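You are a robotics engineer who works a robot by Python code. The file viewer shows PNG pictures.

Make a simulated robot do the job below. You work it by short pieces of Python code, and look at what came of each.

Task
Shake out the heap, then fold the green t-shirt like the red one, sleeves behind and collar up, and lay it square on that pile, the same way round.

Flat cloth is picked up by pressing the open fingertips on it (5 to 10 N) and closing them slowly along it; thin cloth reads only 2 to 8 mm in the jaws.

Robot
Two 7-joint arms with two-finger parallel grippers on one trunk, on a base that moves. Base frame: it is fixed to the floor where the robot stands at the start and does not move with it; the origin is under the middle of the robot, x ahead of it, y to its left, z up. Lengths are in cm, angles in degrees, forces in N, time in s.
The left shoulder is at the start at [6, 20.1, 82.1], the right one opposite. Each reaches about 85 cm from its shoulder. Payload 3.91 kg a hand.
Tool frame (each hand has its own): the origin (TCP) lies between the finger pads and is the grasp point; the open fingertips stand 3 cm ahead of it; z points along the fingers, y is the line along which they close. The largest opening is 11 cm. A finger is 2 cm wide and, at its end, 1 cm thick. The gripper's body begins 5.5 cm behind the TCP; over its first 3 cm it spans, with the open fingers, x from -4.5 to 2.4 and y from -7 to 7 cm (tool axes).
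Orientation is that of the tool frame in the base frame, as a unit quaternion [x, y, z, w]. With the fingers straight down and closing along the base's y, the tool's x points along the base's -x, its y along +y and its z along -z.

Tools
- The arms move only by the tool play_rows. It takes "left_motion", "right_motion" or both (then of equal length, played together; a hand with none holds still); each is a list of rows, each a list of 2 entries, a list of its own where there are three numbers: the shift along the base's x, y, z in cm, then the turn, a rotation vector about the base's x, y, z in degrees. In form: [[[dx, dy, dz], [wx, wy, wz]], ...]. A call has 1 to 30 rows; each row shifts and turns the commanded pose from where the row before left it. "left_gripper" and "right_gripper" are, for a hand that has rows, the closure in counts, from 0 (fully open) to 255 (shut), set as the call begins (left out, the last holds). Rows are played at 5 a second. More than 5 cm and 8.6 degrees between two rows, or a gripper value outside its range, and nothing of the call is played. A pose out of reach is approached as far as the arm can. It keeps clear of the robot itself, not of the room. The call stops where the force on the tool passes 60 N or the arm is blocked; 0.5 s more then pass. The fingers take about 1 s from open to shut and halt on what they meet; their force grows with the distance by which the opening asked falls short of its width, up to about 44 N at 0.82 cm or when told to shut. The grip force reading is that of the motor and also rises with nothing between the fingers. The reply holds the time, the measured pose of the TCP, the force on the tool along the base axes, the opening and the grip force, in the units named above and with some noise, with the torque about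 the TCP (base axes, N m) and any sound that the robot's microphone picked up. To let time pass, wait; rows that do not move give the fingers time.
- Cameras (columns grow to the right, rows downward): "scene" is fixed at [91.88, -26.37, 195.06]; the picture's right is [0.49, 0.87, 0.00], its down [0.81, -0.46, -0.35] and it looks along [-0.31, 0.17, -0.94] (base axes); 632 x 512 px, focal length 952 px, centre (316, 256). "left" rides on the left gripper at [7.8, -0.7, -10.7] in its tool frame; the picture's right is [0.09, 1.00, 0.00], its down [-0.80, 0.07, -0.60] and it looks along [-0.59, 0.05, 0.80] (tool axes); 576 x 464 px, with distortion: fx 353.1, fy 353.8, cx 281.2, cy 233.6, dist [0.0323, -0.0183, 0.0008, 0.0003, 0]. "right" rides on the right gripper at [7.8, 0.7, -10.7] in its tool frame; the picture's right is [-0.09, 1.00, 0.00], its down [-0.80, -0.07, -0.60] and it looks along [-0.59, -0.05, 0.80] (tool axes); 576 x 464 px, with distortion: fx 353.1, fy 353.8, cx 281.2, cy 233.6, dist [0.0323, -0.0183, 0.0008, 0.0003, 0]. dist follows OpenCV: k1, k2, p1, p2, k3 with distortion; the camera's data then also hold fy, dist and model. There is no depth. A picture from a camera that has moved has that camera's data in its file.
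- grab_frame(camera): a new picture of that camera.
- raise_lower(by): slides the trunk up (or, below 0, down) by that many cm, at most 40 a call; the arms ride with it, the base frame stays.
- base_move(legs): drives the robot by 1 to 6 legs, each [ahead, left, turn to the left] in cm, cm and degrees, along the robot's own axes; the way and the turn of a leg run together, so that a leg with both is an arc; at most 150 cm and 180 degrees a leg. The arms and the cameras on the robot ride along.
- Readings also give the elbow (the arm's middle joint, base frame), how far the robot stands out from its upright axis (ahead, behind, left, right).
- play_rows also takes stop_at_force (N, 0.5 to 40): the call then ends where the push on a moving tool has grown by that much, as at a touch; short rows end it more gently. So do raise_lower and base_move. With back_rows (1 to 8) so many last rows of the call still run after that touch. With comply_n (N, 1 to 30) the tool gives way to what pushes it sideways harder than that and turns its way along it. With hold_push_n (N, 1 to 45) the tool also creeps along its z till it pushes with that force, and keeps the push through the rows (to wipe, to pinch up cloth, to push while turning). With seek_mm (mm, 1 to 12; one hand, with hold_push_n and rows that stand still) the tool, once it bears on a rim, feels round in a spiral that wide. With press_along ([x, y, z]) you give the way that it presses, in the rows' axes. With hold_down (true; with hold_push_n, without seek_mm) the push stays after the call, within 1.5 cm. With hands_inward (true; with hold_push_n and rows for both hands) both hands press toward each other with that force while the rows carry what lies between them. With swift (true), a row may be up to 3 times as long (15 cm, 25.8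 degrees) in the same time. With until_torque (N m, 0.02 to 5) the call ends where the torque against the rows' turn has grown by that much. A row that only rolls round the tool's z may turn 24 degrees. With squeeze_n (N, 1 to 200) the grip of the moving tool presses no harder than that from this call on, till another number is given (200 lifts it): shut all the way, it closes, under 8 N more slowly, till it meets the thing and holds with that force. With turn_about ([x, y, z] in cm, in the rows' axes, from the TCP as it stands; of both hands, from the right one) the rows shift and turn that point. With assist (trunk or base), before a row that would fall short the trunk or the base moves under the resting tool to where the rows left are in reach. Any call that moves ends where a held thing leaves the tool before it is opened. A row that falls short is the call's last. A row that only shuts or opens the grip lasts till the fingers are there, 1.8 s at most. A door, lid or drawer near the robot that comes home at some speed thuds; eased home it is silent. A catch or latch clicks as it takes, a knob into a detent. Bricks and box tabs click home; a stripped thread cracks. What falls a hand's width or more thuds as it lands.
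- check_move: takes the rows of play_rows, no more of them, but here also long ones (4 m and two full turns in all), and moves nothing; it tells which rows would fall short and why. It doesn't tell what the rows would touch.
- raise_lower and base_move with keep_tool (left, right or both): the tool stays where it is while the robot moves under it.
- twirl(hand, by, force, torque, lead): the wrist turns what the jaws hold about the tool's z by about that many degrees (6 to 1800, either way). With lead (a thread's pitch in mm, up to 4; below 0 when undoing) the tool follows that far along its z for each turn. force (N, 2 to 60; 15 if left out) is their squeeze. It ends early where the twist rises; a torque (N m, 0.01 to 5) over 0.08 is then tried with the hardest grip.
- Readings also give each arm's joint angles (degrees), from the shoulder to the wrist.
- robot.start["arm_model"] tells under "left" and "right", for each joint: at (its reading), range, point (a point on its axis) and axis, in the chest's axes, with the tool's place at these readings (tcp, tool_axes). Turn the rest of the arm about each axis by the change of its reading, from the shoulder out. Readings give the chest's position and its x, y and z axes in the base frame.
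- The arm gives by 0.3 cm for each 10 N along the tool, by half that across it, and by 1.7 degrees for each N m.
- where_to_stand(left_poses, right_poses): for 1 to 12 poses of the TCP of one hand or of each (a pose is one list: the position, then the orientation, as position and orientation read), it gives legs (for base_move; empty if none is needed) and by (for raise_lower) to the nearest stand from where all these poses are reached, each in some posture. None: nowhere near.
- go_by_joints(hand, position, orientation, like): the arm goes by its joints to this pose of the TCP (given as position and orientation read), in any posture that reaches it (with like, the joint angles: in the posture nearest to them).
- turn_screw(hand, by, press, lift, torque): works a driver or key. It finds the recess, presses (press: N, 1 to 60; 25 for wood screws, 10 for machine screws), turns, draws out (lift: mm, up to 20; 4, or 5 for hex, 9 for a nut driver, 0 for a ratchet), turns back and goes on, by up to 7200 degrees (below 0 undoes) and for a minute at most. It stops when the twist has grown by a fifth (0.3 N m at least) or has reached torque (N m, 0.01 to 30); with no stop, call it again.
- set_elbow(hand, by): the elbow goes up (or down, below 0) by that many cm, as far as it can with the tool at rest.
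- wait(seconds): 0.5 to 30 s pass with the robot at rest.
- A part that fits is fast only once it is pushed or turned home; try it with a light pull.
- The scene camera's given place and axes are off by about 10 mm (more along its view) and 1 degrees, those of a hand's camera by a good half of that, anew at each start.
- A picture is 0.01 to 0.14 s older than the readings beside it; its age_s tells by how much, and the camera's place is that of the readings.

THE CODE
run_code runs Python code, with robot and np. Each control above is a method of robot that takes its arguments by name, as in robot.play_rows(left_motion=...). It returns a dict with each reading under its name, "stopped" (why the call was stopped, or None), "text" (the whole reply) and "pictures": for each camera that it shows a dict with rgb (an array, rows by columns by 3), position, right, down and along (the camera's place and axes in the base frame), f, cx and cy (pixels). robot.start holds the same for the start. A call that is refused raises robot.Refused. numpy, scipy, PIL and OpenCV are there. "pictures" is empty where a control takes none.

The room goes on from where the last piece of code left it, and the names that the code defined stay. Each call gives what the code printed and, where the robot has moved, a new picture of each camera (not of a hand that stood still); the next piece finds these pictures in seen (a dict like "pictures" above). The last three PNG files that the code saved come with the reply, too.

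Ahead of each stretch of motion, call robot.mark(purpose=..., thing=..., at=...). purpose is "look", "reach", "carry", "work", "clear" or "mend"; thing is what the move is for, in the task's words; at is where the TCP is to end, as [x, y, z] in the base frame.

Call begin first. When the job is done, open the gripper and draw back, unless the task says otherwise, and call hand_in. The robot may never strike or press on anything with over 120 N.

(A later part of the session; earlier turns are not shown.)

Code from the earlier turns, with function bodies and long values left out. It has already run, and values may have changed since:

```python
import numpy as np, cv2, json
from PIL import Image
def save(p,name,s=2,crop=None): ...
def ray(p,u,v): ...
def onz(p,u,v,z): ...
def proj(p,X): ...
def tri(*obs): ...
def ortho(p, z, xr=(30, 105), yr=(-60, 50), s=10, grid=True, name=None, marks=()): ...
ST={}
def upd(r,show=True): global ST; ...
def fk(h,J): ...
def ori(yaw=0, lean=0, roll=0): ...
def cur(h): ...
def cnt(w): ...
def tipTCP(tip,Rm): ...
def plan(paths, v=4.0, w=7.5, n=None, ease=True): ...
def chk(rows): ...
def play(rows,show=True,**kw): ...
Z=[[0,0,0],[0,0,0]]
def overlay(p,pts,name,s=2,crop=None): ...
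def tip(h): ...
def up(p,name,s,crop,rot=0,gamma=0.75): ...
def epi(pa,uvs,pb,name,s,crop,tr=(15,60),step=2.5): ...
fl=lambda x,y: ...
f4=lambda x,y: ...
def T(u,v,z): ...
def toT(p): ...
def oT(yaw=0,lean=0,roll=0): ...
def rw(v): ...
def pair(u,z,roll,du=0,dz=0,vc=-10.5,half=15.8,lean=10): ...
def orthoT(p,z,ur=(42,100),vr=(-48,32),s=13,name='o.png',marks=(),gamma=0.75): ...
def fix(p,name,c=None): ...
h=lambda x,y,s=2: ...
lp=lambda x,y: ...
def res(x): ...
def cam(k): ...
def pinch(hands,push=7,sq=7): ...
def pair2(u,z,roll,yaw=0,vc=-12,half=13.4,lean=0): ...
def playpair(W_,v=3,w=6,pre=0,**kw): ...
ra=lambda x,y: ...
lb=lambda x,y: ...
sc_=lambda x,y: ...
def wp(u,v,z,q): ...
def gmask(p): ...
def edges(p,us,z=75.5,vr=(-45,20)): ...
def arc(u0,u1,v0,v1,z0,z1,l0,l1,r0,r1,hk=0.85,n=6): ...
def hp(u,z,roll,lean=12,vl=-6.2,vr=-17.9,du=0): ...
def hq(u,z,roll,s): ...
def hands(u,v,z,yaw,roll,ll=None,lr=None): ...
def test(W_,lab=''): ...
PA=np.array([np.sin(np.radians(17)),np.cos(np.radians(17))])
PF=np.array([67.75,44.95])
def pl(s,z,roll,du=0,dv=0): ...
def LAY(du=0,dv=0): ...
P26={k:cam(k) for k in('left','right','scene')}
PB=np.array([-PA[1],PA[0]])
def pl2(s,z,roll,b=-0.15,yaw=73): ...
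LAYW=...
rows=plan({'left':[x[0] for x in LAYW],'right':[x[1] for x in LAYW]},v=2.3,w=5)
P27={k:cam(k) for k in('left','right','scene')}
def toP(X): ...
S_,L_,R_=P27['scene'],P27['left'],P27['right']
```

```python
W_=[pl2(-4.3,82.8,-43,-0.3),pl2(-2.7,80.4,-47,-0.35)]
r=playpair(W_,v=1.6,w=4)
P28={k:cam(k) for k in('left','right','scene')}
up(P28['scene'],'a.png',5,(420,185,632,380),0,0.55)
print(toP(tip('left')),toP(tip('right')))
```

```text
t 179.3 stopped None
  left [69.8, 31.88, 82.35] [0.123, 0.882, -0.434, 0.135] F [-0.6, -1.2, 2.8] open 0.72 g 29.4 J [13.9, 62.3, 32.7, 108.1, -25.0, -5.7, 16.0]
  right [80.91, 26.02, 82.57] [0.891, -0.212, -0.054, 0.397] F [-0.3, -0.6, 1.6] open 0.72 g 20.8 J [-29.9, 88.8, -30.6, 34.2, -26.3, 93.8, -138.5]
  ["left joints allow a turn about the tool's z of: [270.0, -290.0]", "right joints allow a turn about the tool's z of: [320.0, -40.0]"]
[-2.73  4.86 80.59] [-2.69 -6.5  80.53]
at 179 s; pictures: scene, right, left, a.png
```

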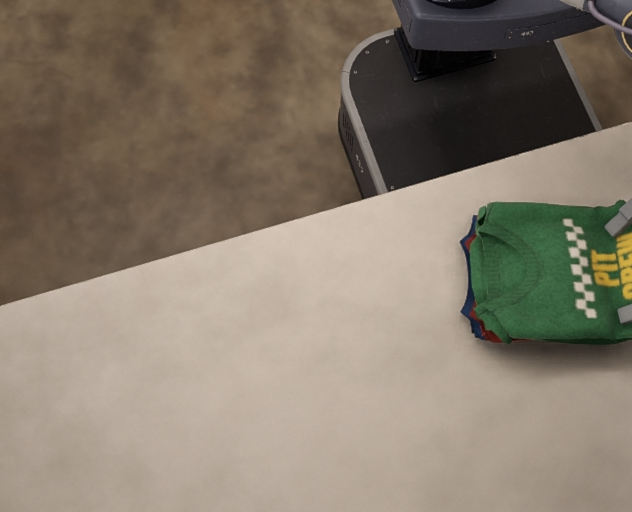

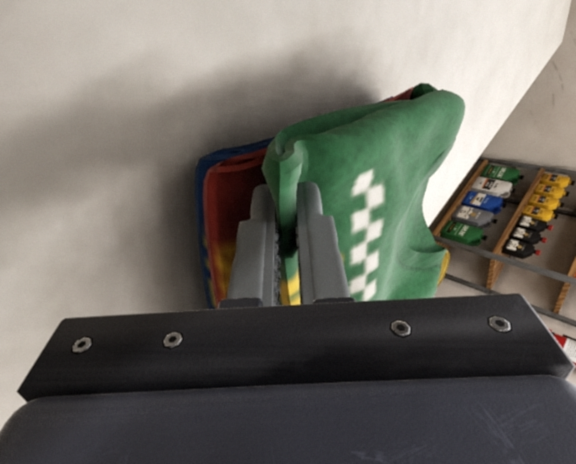

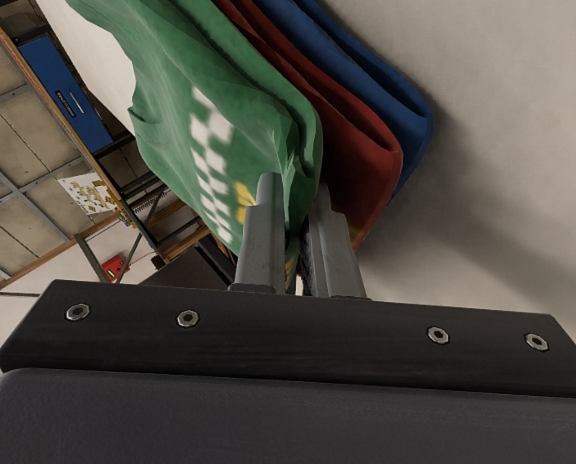

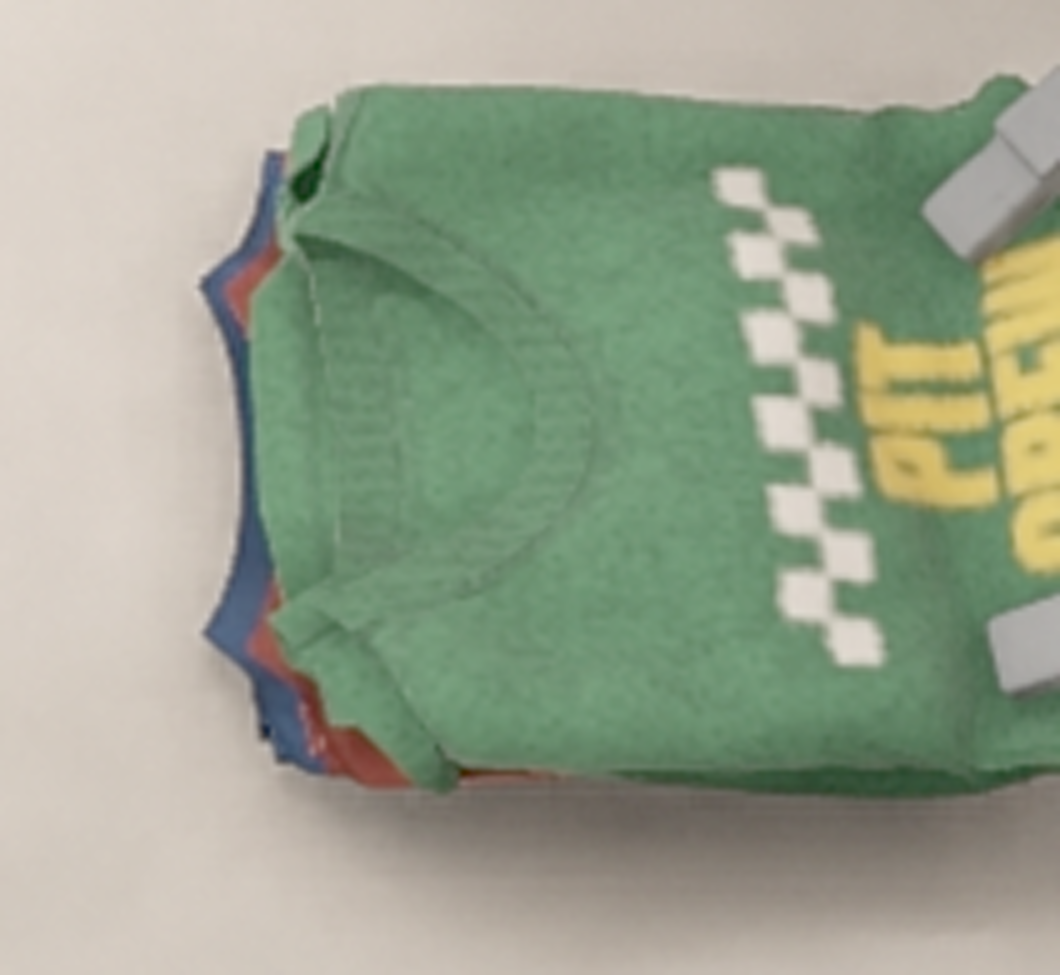

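```python
W_=[pl2(-0.5,81.0,-47,-0.35),pl2(2,81.6,-45,-0.35),pl2(3.5,85,-36,-0.35)]
rows=plan({'left':[x[0] for x in W_],'right':[x[1] for x in W_]},v=1.3,w=4);c=chk(rows)
if 'every row' in c['text']:
    robot.mark(purpose='clear',thing='folded green t-shirt on the pile',at=W_[-1][0][0].round(1).tolist())
    u2=[rw([0,0,.25]),rw([0,0,.25]),Z]
    upd(robot.play_rows(left_motion=u2,right_motion=u2,left_gripper=cnt(2.2),right_gripper=cnt(2.2),squeeze_n=200),False);print(ST['left_opening'],ST['right_opening'],ST['left_ft_force'],ST['right_ft_force'])
    rows=plan({'left':[x[0] for x in W_],'right':[x[1] for x in W_]},v=1.3,w=4)
    r=play(rows)
    P29={k:cam(k) for k in('left','right','scene')}
    up(P29['scene'],'a.png',5,(420,185,632,380),0,0.55)
```

```text
check 8 every row is in reach
2.2 2.23 [1.2, 0.3, 0.5] [0.4, -0.2, -0.2]
t 183.3 stopped None
  left [72.61, 36.96, 87.13] [0.155, 0.91, -0.35, 0.161] F [0.1, -0.2, -0.3] open 2.2 g 0.0 J [11.0, 47.4, 28.7, 109.3, -24.1, 4.9, 18.2]
  right [83.76, 30.8, 87.36] [0.922, -0.227, -0.029, 0.312] F [0.2, -0.1, -0.1] open 2.23 g 0.1 J [-30.0, 87.3, -26.3, 22.6, -22.6, 99.3, -140.3]
  ["left joints allow a turn about the tool's z of: [190.0, -90.0]", "right joints allow a turn about the tool's z of: [320.0, -30.0]"]
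at 183 s; pictures: scene, right, left, a.png
```

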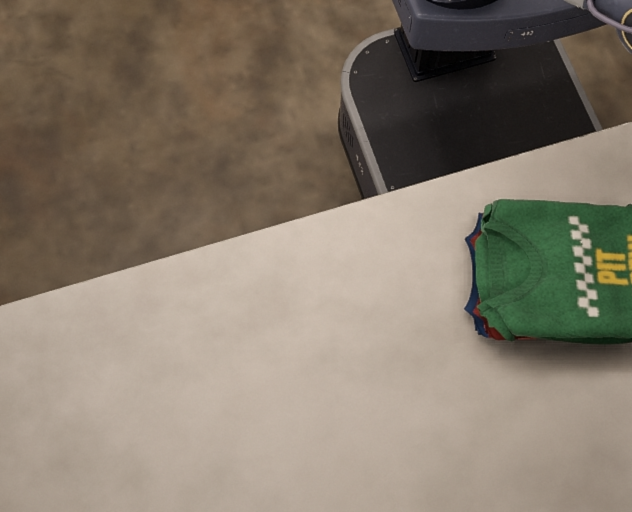

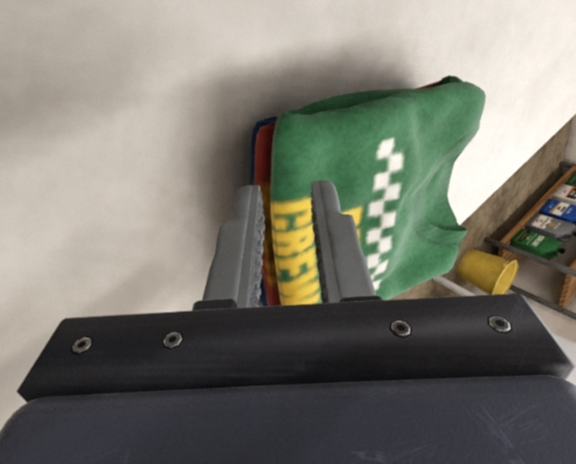

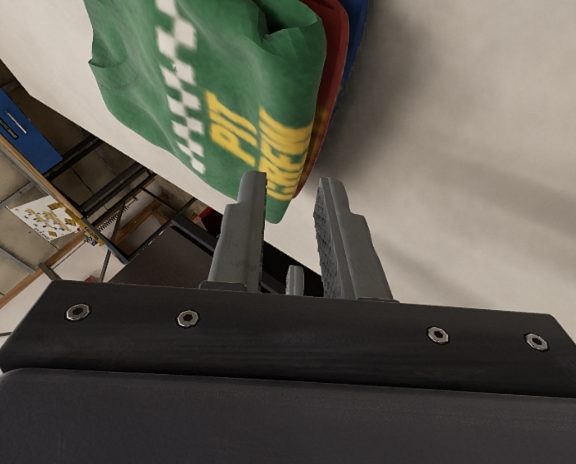

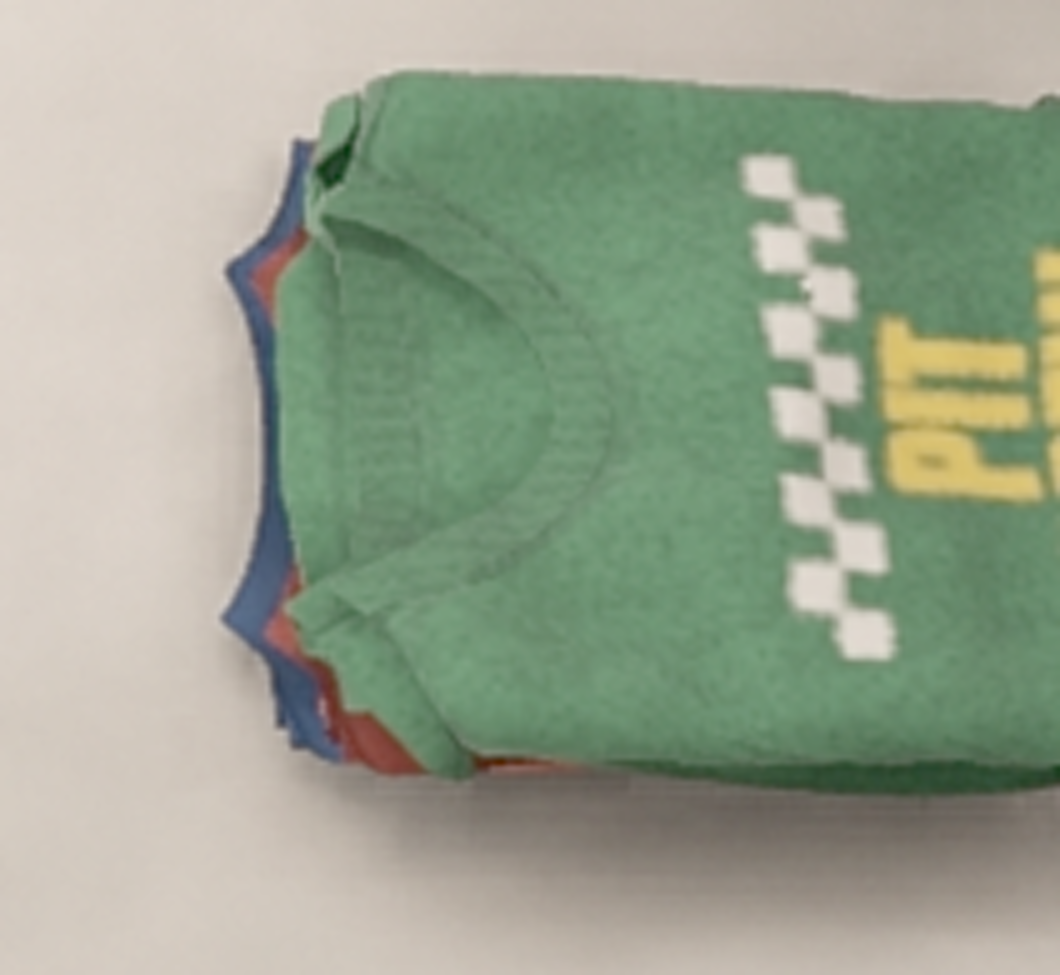

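```python
S_,L_,R_=P29['scene'],P29['left'],P29['right']
up(L_,'a.png',4,(70,0,380,240),0,0.55);up(R_,'b.png',4,(240,60,500,320),0,0.7)
for nm,o in [('neck far',[(S_,477,306),(L_,89,63)]),('neck near',[(S_,481.5,226.5),(R_,467,231)]),('check far',[(S_,595,316.5),(R_,389,138)]),('C',[(L_,283,200),(R_,290,200)])]:
    X,e=tri(*o);print(nm,toP(X),e)
```

```text
neck far [-20.96  -5.32  80.99] [0.2, 0.2]
neck near [-19.93   5.29  82.1 ] [0.14, 0.14]
check far [-6.85 -7.04 82.31] [0.03, 0.03]
C [ 0.6  -4.6  80.86] [0.2, 0.2]
at 183 s; pictures: a.png, b.png
```

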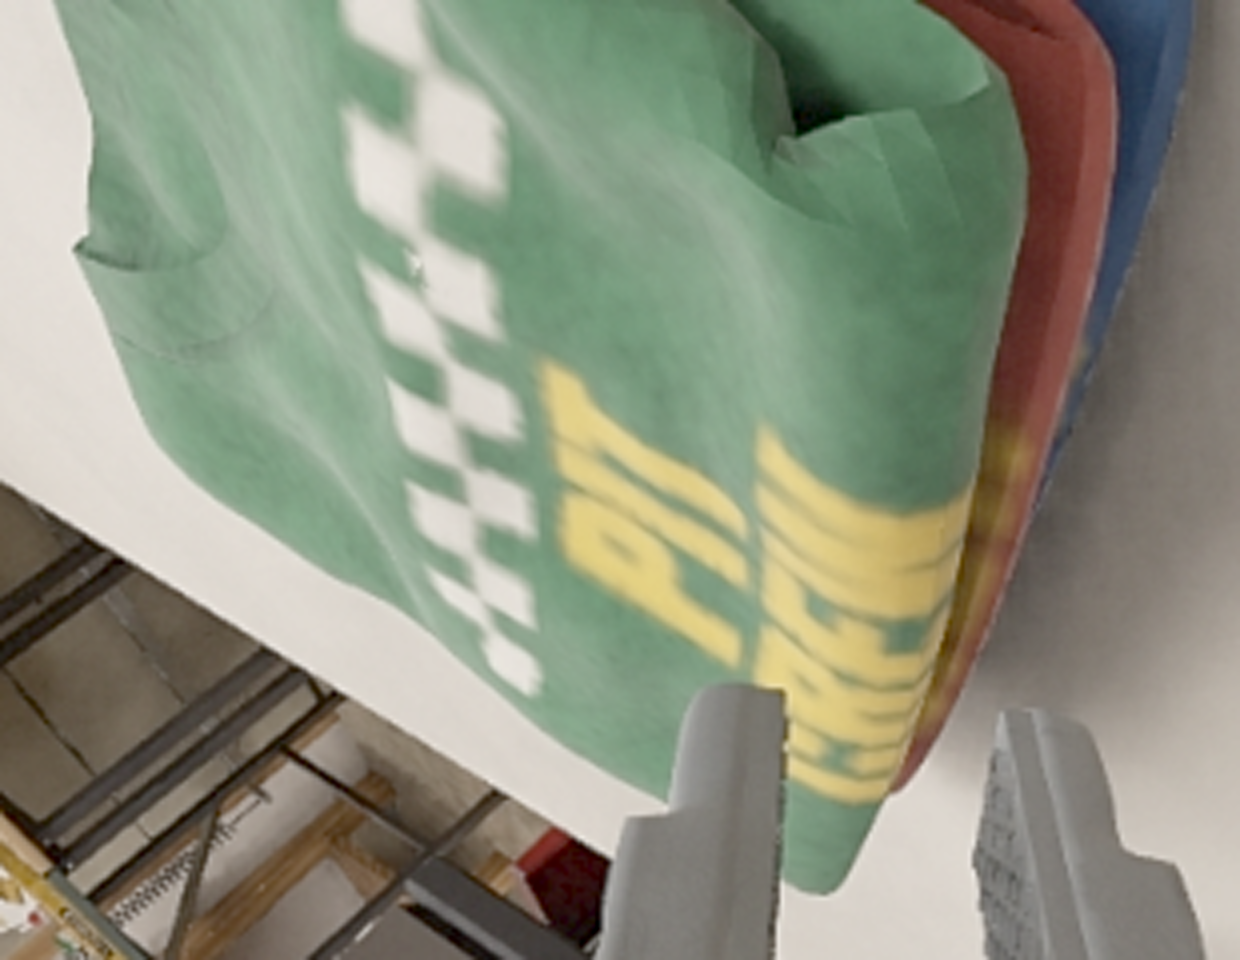

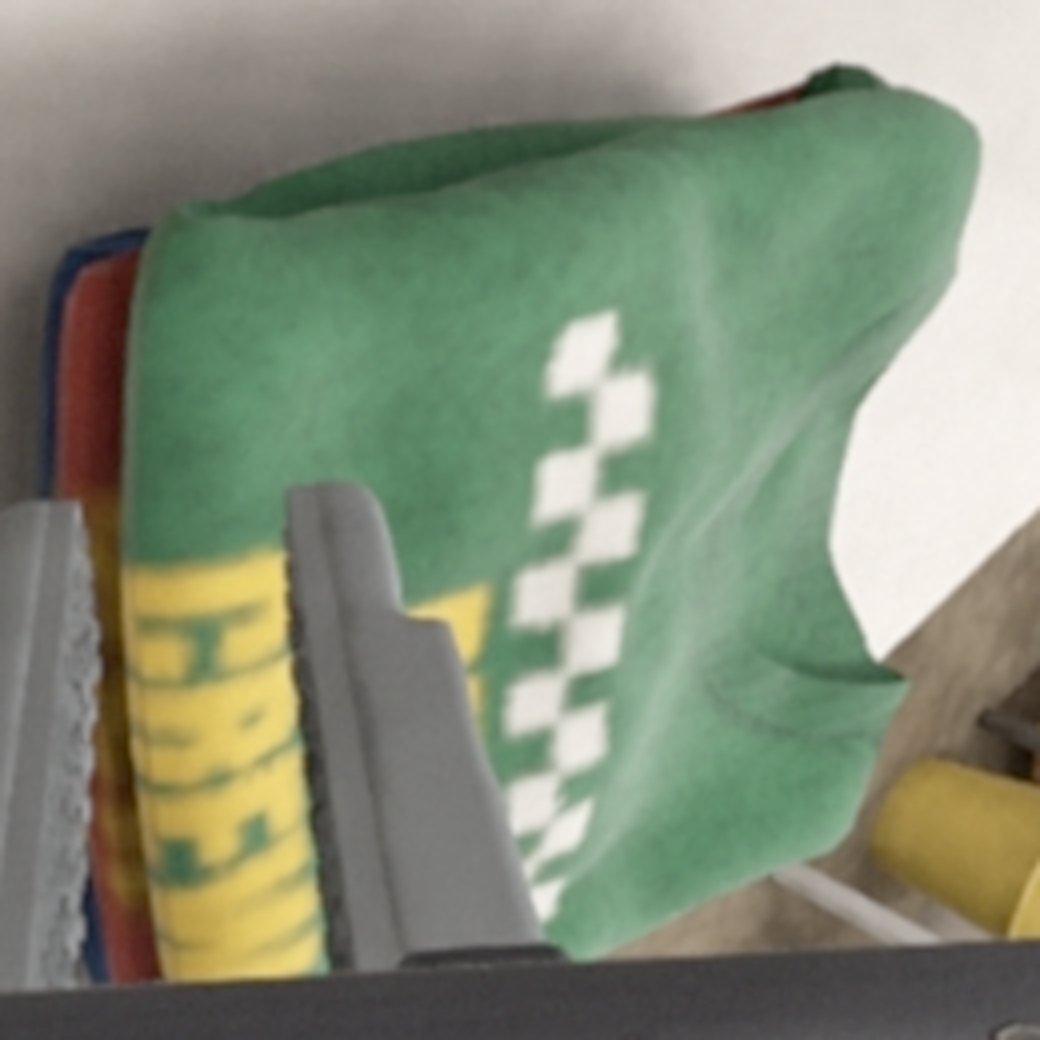

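```python
W_=[(wp(58,52,91,oT(-10,24,-18)),wp(71,42,96,oT(135,0,20))),
    (wp(50,50,94,oT(-15,16,-6)),wp(62,24,100,oT(85,8,6))),
    (wp(48,45,94,oT(-20,12,0)),wp(53,14,94,oT(50,14,0)))]
robot.mark(purpose='clear',thing='folded green t-shirt on the pile',at=W_[-1][0][0].round(1).tolist())
r=playpair(W_,v=3.8,w=7.5,left_gripper=0,right_gripper=0)
if r:
    P30={k:cam(k) for k in('left','right','scene')}
    up(P30['left'],'a.png',3,(120,40,460,310),2,0.55);up(P30['right'],'b.png',3,(120,40,460,310),2,0.7)
```

```text
t 188.0 stopped None
  left [55.91, 33.91, 96.89] [0.276, 0.955, -0.029, 0.103] F [-0.1, 0.3, -0.3] open 10.98 g 0.0 J [-48.7, 31.4, 2.5, 108.2, -27.5, 48.8, 49.0]
  right [54.19, 1.91, 96.9] [-0.322, 0.939, 0.038, 0.115] F [0.5, 0.2, 0.2] open 10.94 g 0.0 J [-10.4, 11.6, -43.9, 103.6, 6.1, 55.4, -86.9]
  ["left joints allow a turn about the tool's z of: [250.0, -160.0]", "right joints allow a turn about the tool's z of: [300.0, -90.0]"]
at 188 s; pictures: scene, right, left, a.png, b.png
```

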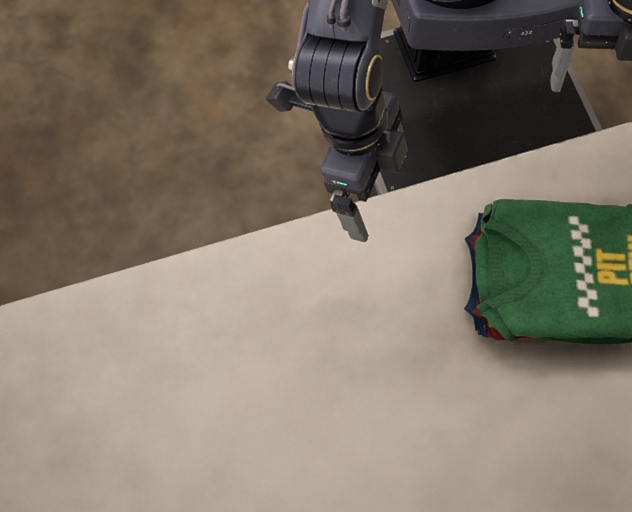

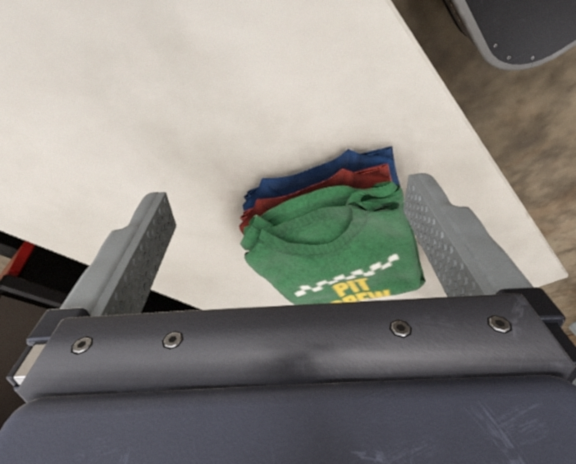

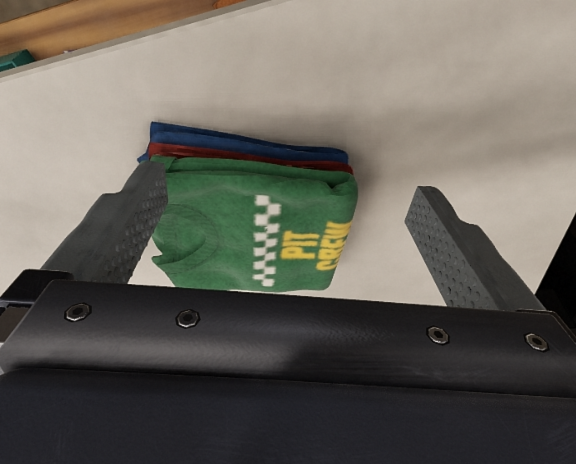

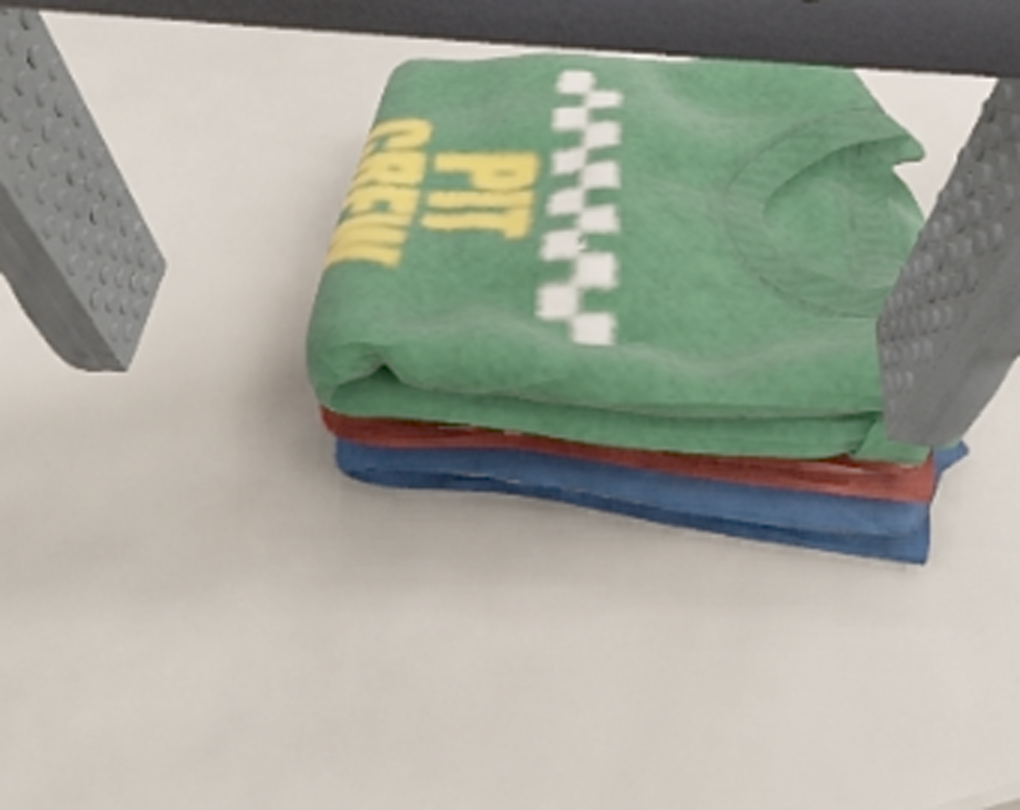

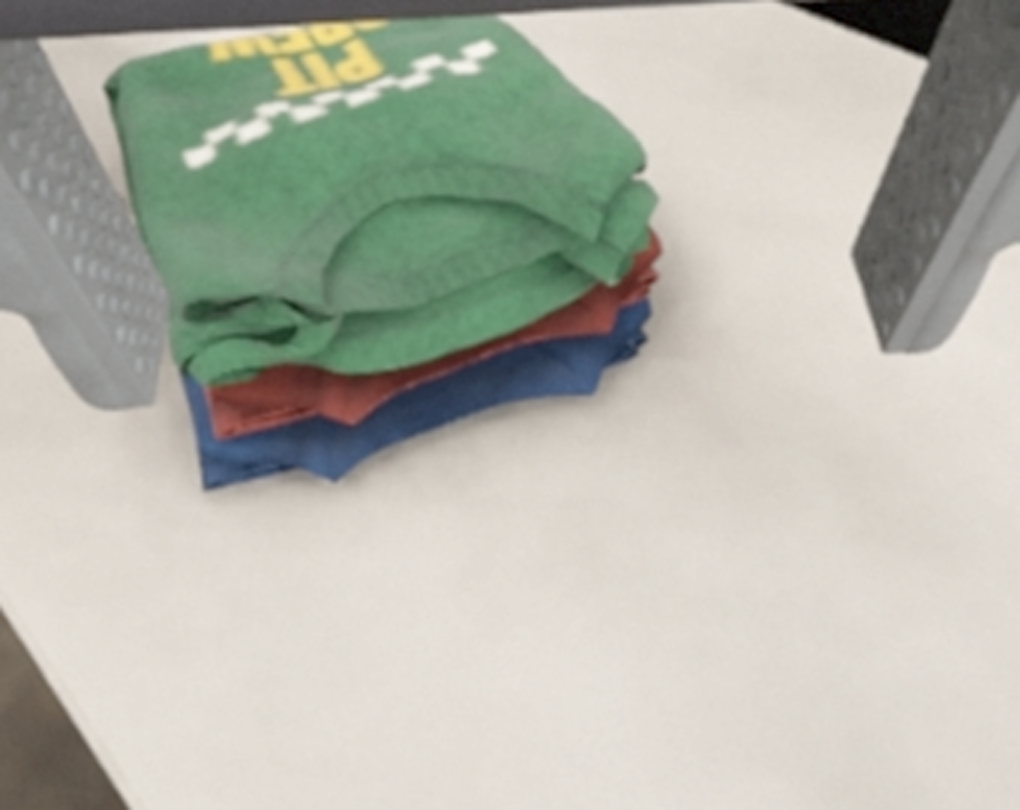

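```python
S_,L_,R_=P30['scene'],P30['left'],P30['right']
z3=lambda x,y:(460-x/3-.67,310-y/3-.67);z5=lambda x,y:(420+x/5-.4,185+y/5-.4)
pts={}
for nm,o in [('check near',[(S_,*z5(768,175)),(L_,*z3(594,329)),(R_,*z3(199,157))]),('check far',[(S_,*z5(866,635)),(L_,*z3(574,82)),(R_,*z3(478,49))]),
 ('neck far',[(S_,*z5(287,603)),(L_,*z3(924,155)),(R_,*z3(617,283))]),('neck near',[(S_,*z5(307,210)),(R_,*z3(335,318))]),
 ('collar front',[(S_,*z5(612,410)),(L_,*z3(722,200)),(R_,*z3(400,165))]),
 ('near shoulder',[(S_,*z5(372,78)),(R_,*z3(180,312))]),('far shoulder',[(S_,*z5(470,750)),(R_,*z3(645,165))]),
 ('red neck near',[(S_,*z5(250,272)),(R_,*z3(355,423))]),('red neck far',[(S_,*z5(266,625)),(R_,*z3(610,332))]),('red near corner',[(L_,*z3(932,503)),(R_,*z3(217,438))]),
 ('near fold green',[(L_,*z3(330,395)),(R_,*z3(108,88))]),('far fold green',[(L_,*z3(402,63)),(P29['left'],70+825/4,890/4)])]:
    X,e=tri(*o);pts[nm]=toP(X);print(nm,toP(X),e)
print('red near fold',toP(onz(L_,*z3(325,420),77.6)))
a=orthoT(S_,81,ur=(48,84),vr=(16,54),s=16,name=None,marks=[(53.9,29.7),(70.8,24.2),(75.8,43.1),(59.6,48.1)]);b=orthoT(L_,81,ur=(48,84),vr=(16,54),s=16,name=None,marks=[(53.9,29.7),(70.8,24.2),(75.8,43.1),(59.6,48.1)])
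Image.fromarray(np.hstack([a,b])).save('c.png')
```

```text
check near [-7.85  6.37 81.15] [0.0, 0.01, 0.0]
check far [-6.95 -6.33 81.99] [0.01, 0.04, 0.04]
neck far [-21.04  -4.92  80.12] [0.15, 0.04, 0.16]
neck near [-20.15   4.96  82.24] [0.12, 0.12]
collar front [-12.5   -0.22  81.33] [0.1, 0.1, 0.15]
near shoulder [-18.03   8.93  82.37] [0.26, 0.26]
far shoulder [-16.8   -8.92  81.1 ] [0.05, 0.05]
red neck near [-20.9    5.03  77.95] [0.03, 0.03]
red neck far [-21.17  -4.73  77.87] [0.08, 0.08]
red near corner [-18.73   9.34  77.18] [0.11, 0.11]
near fold green [ 0.23  8.69 80.42] [0.19, 0.19]
far fold green [ 0.44 -9.24 80.61] [0.02, 0.02]
red near fold [ 0.85  7.68 77.6 ]
at 188 s; pictures: c.png
```

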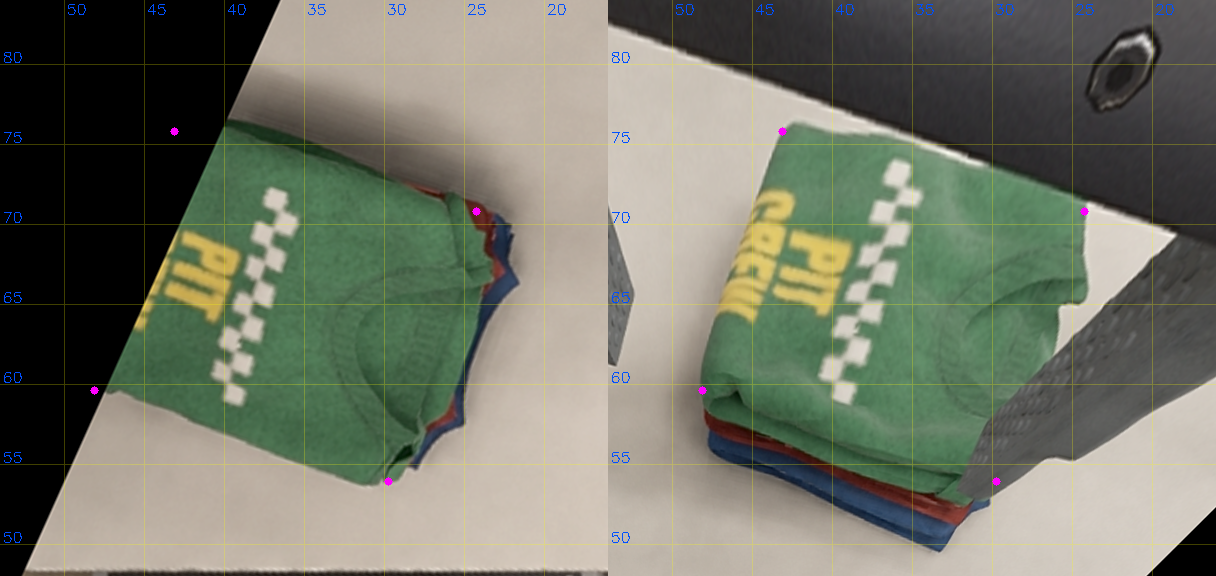

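Request:
hand_in()

```text
Handed in.
```

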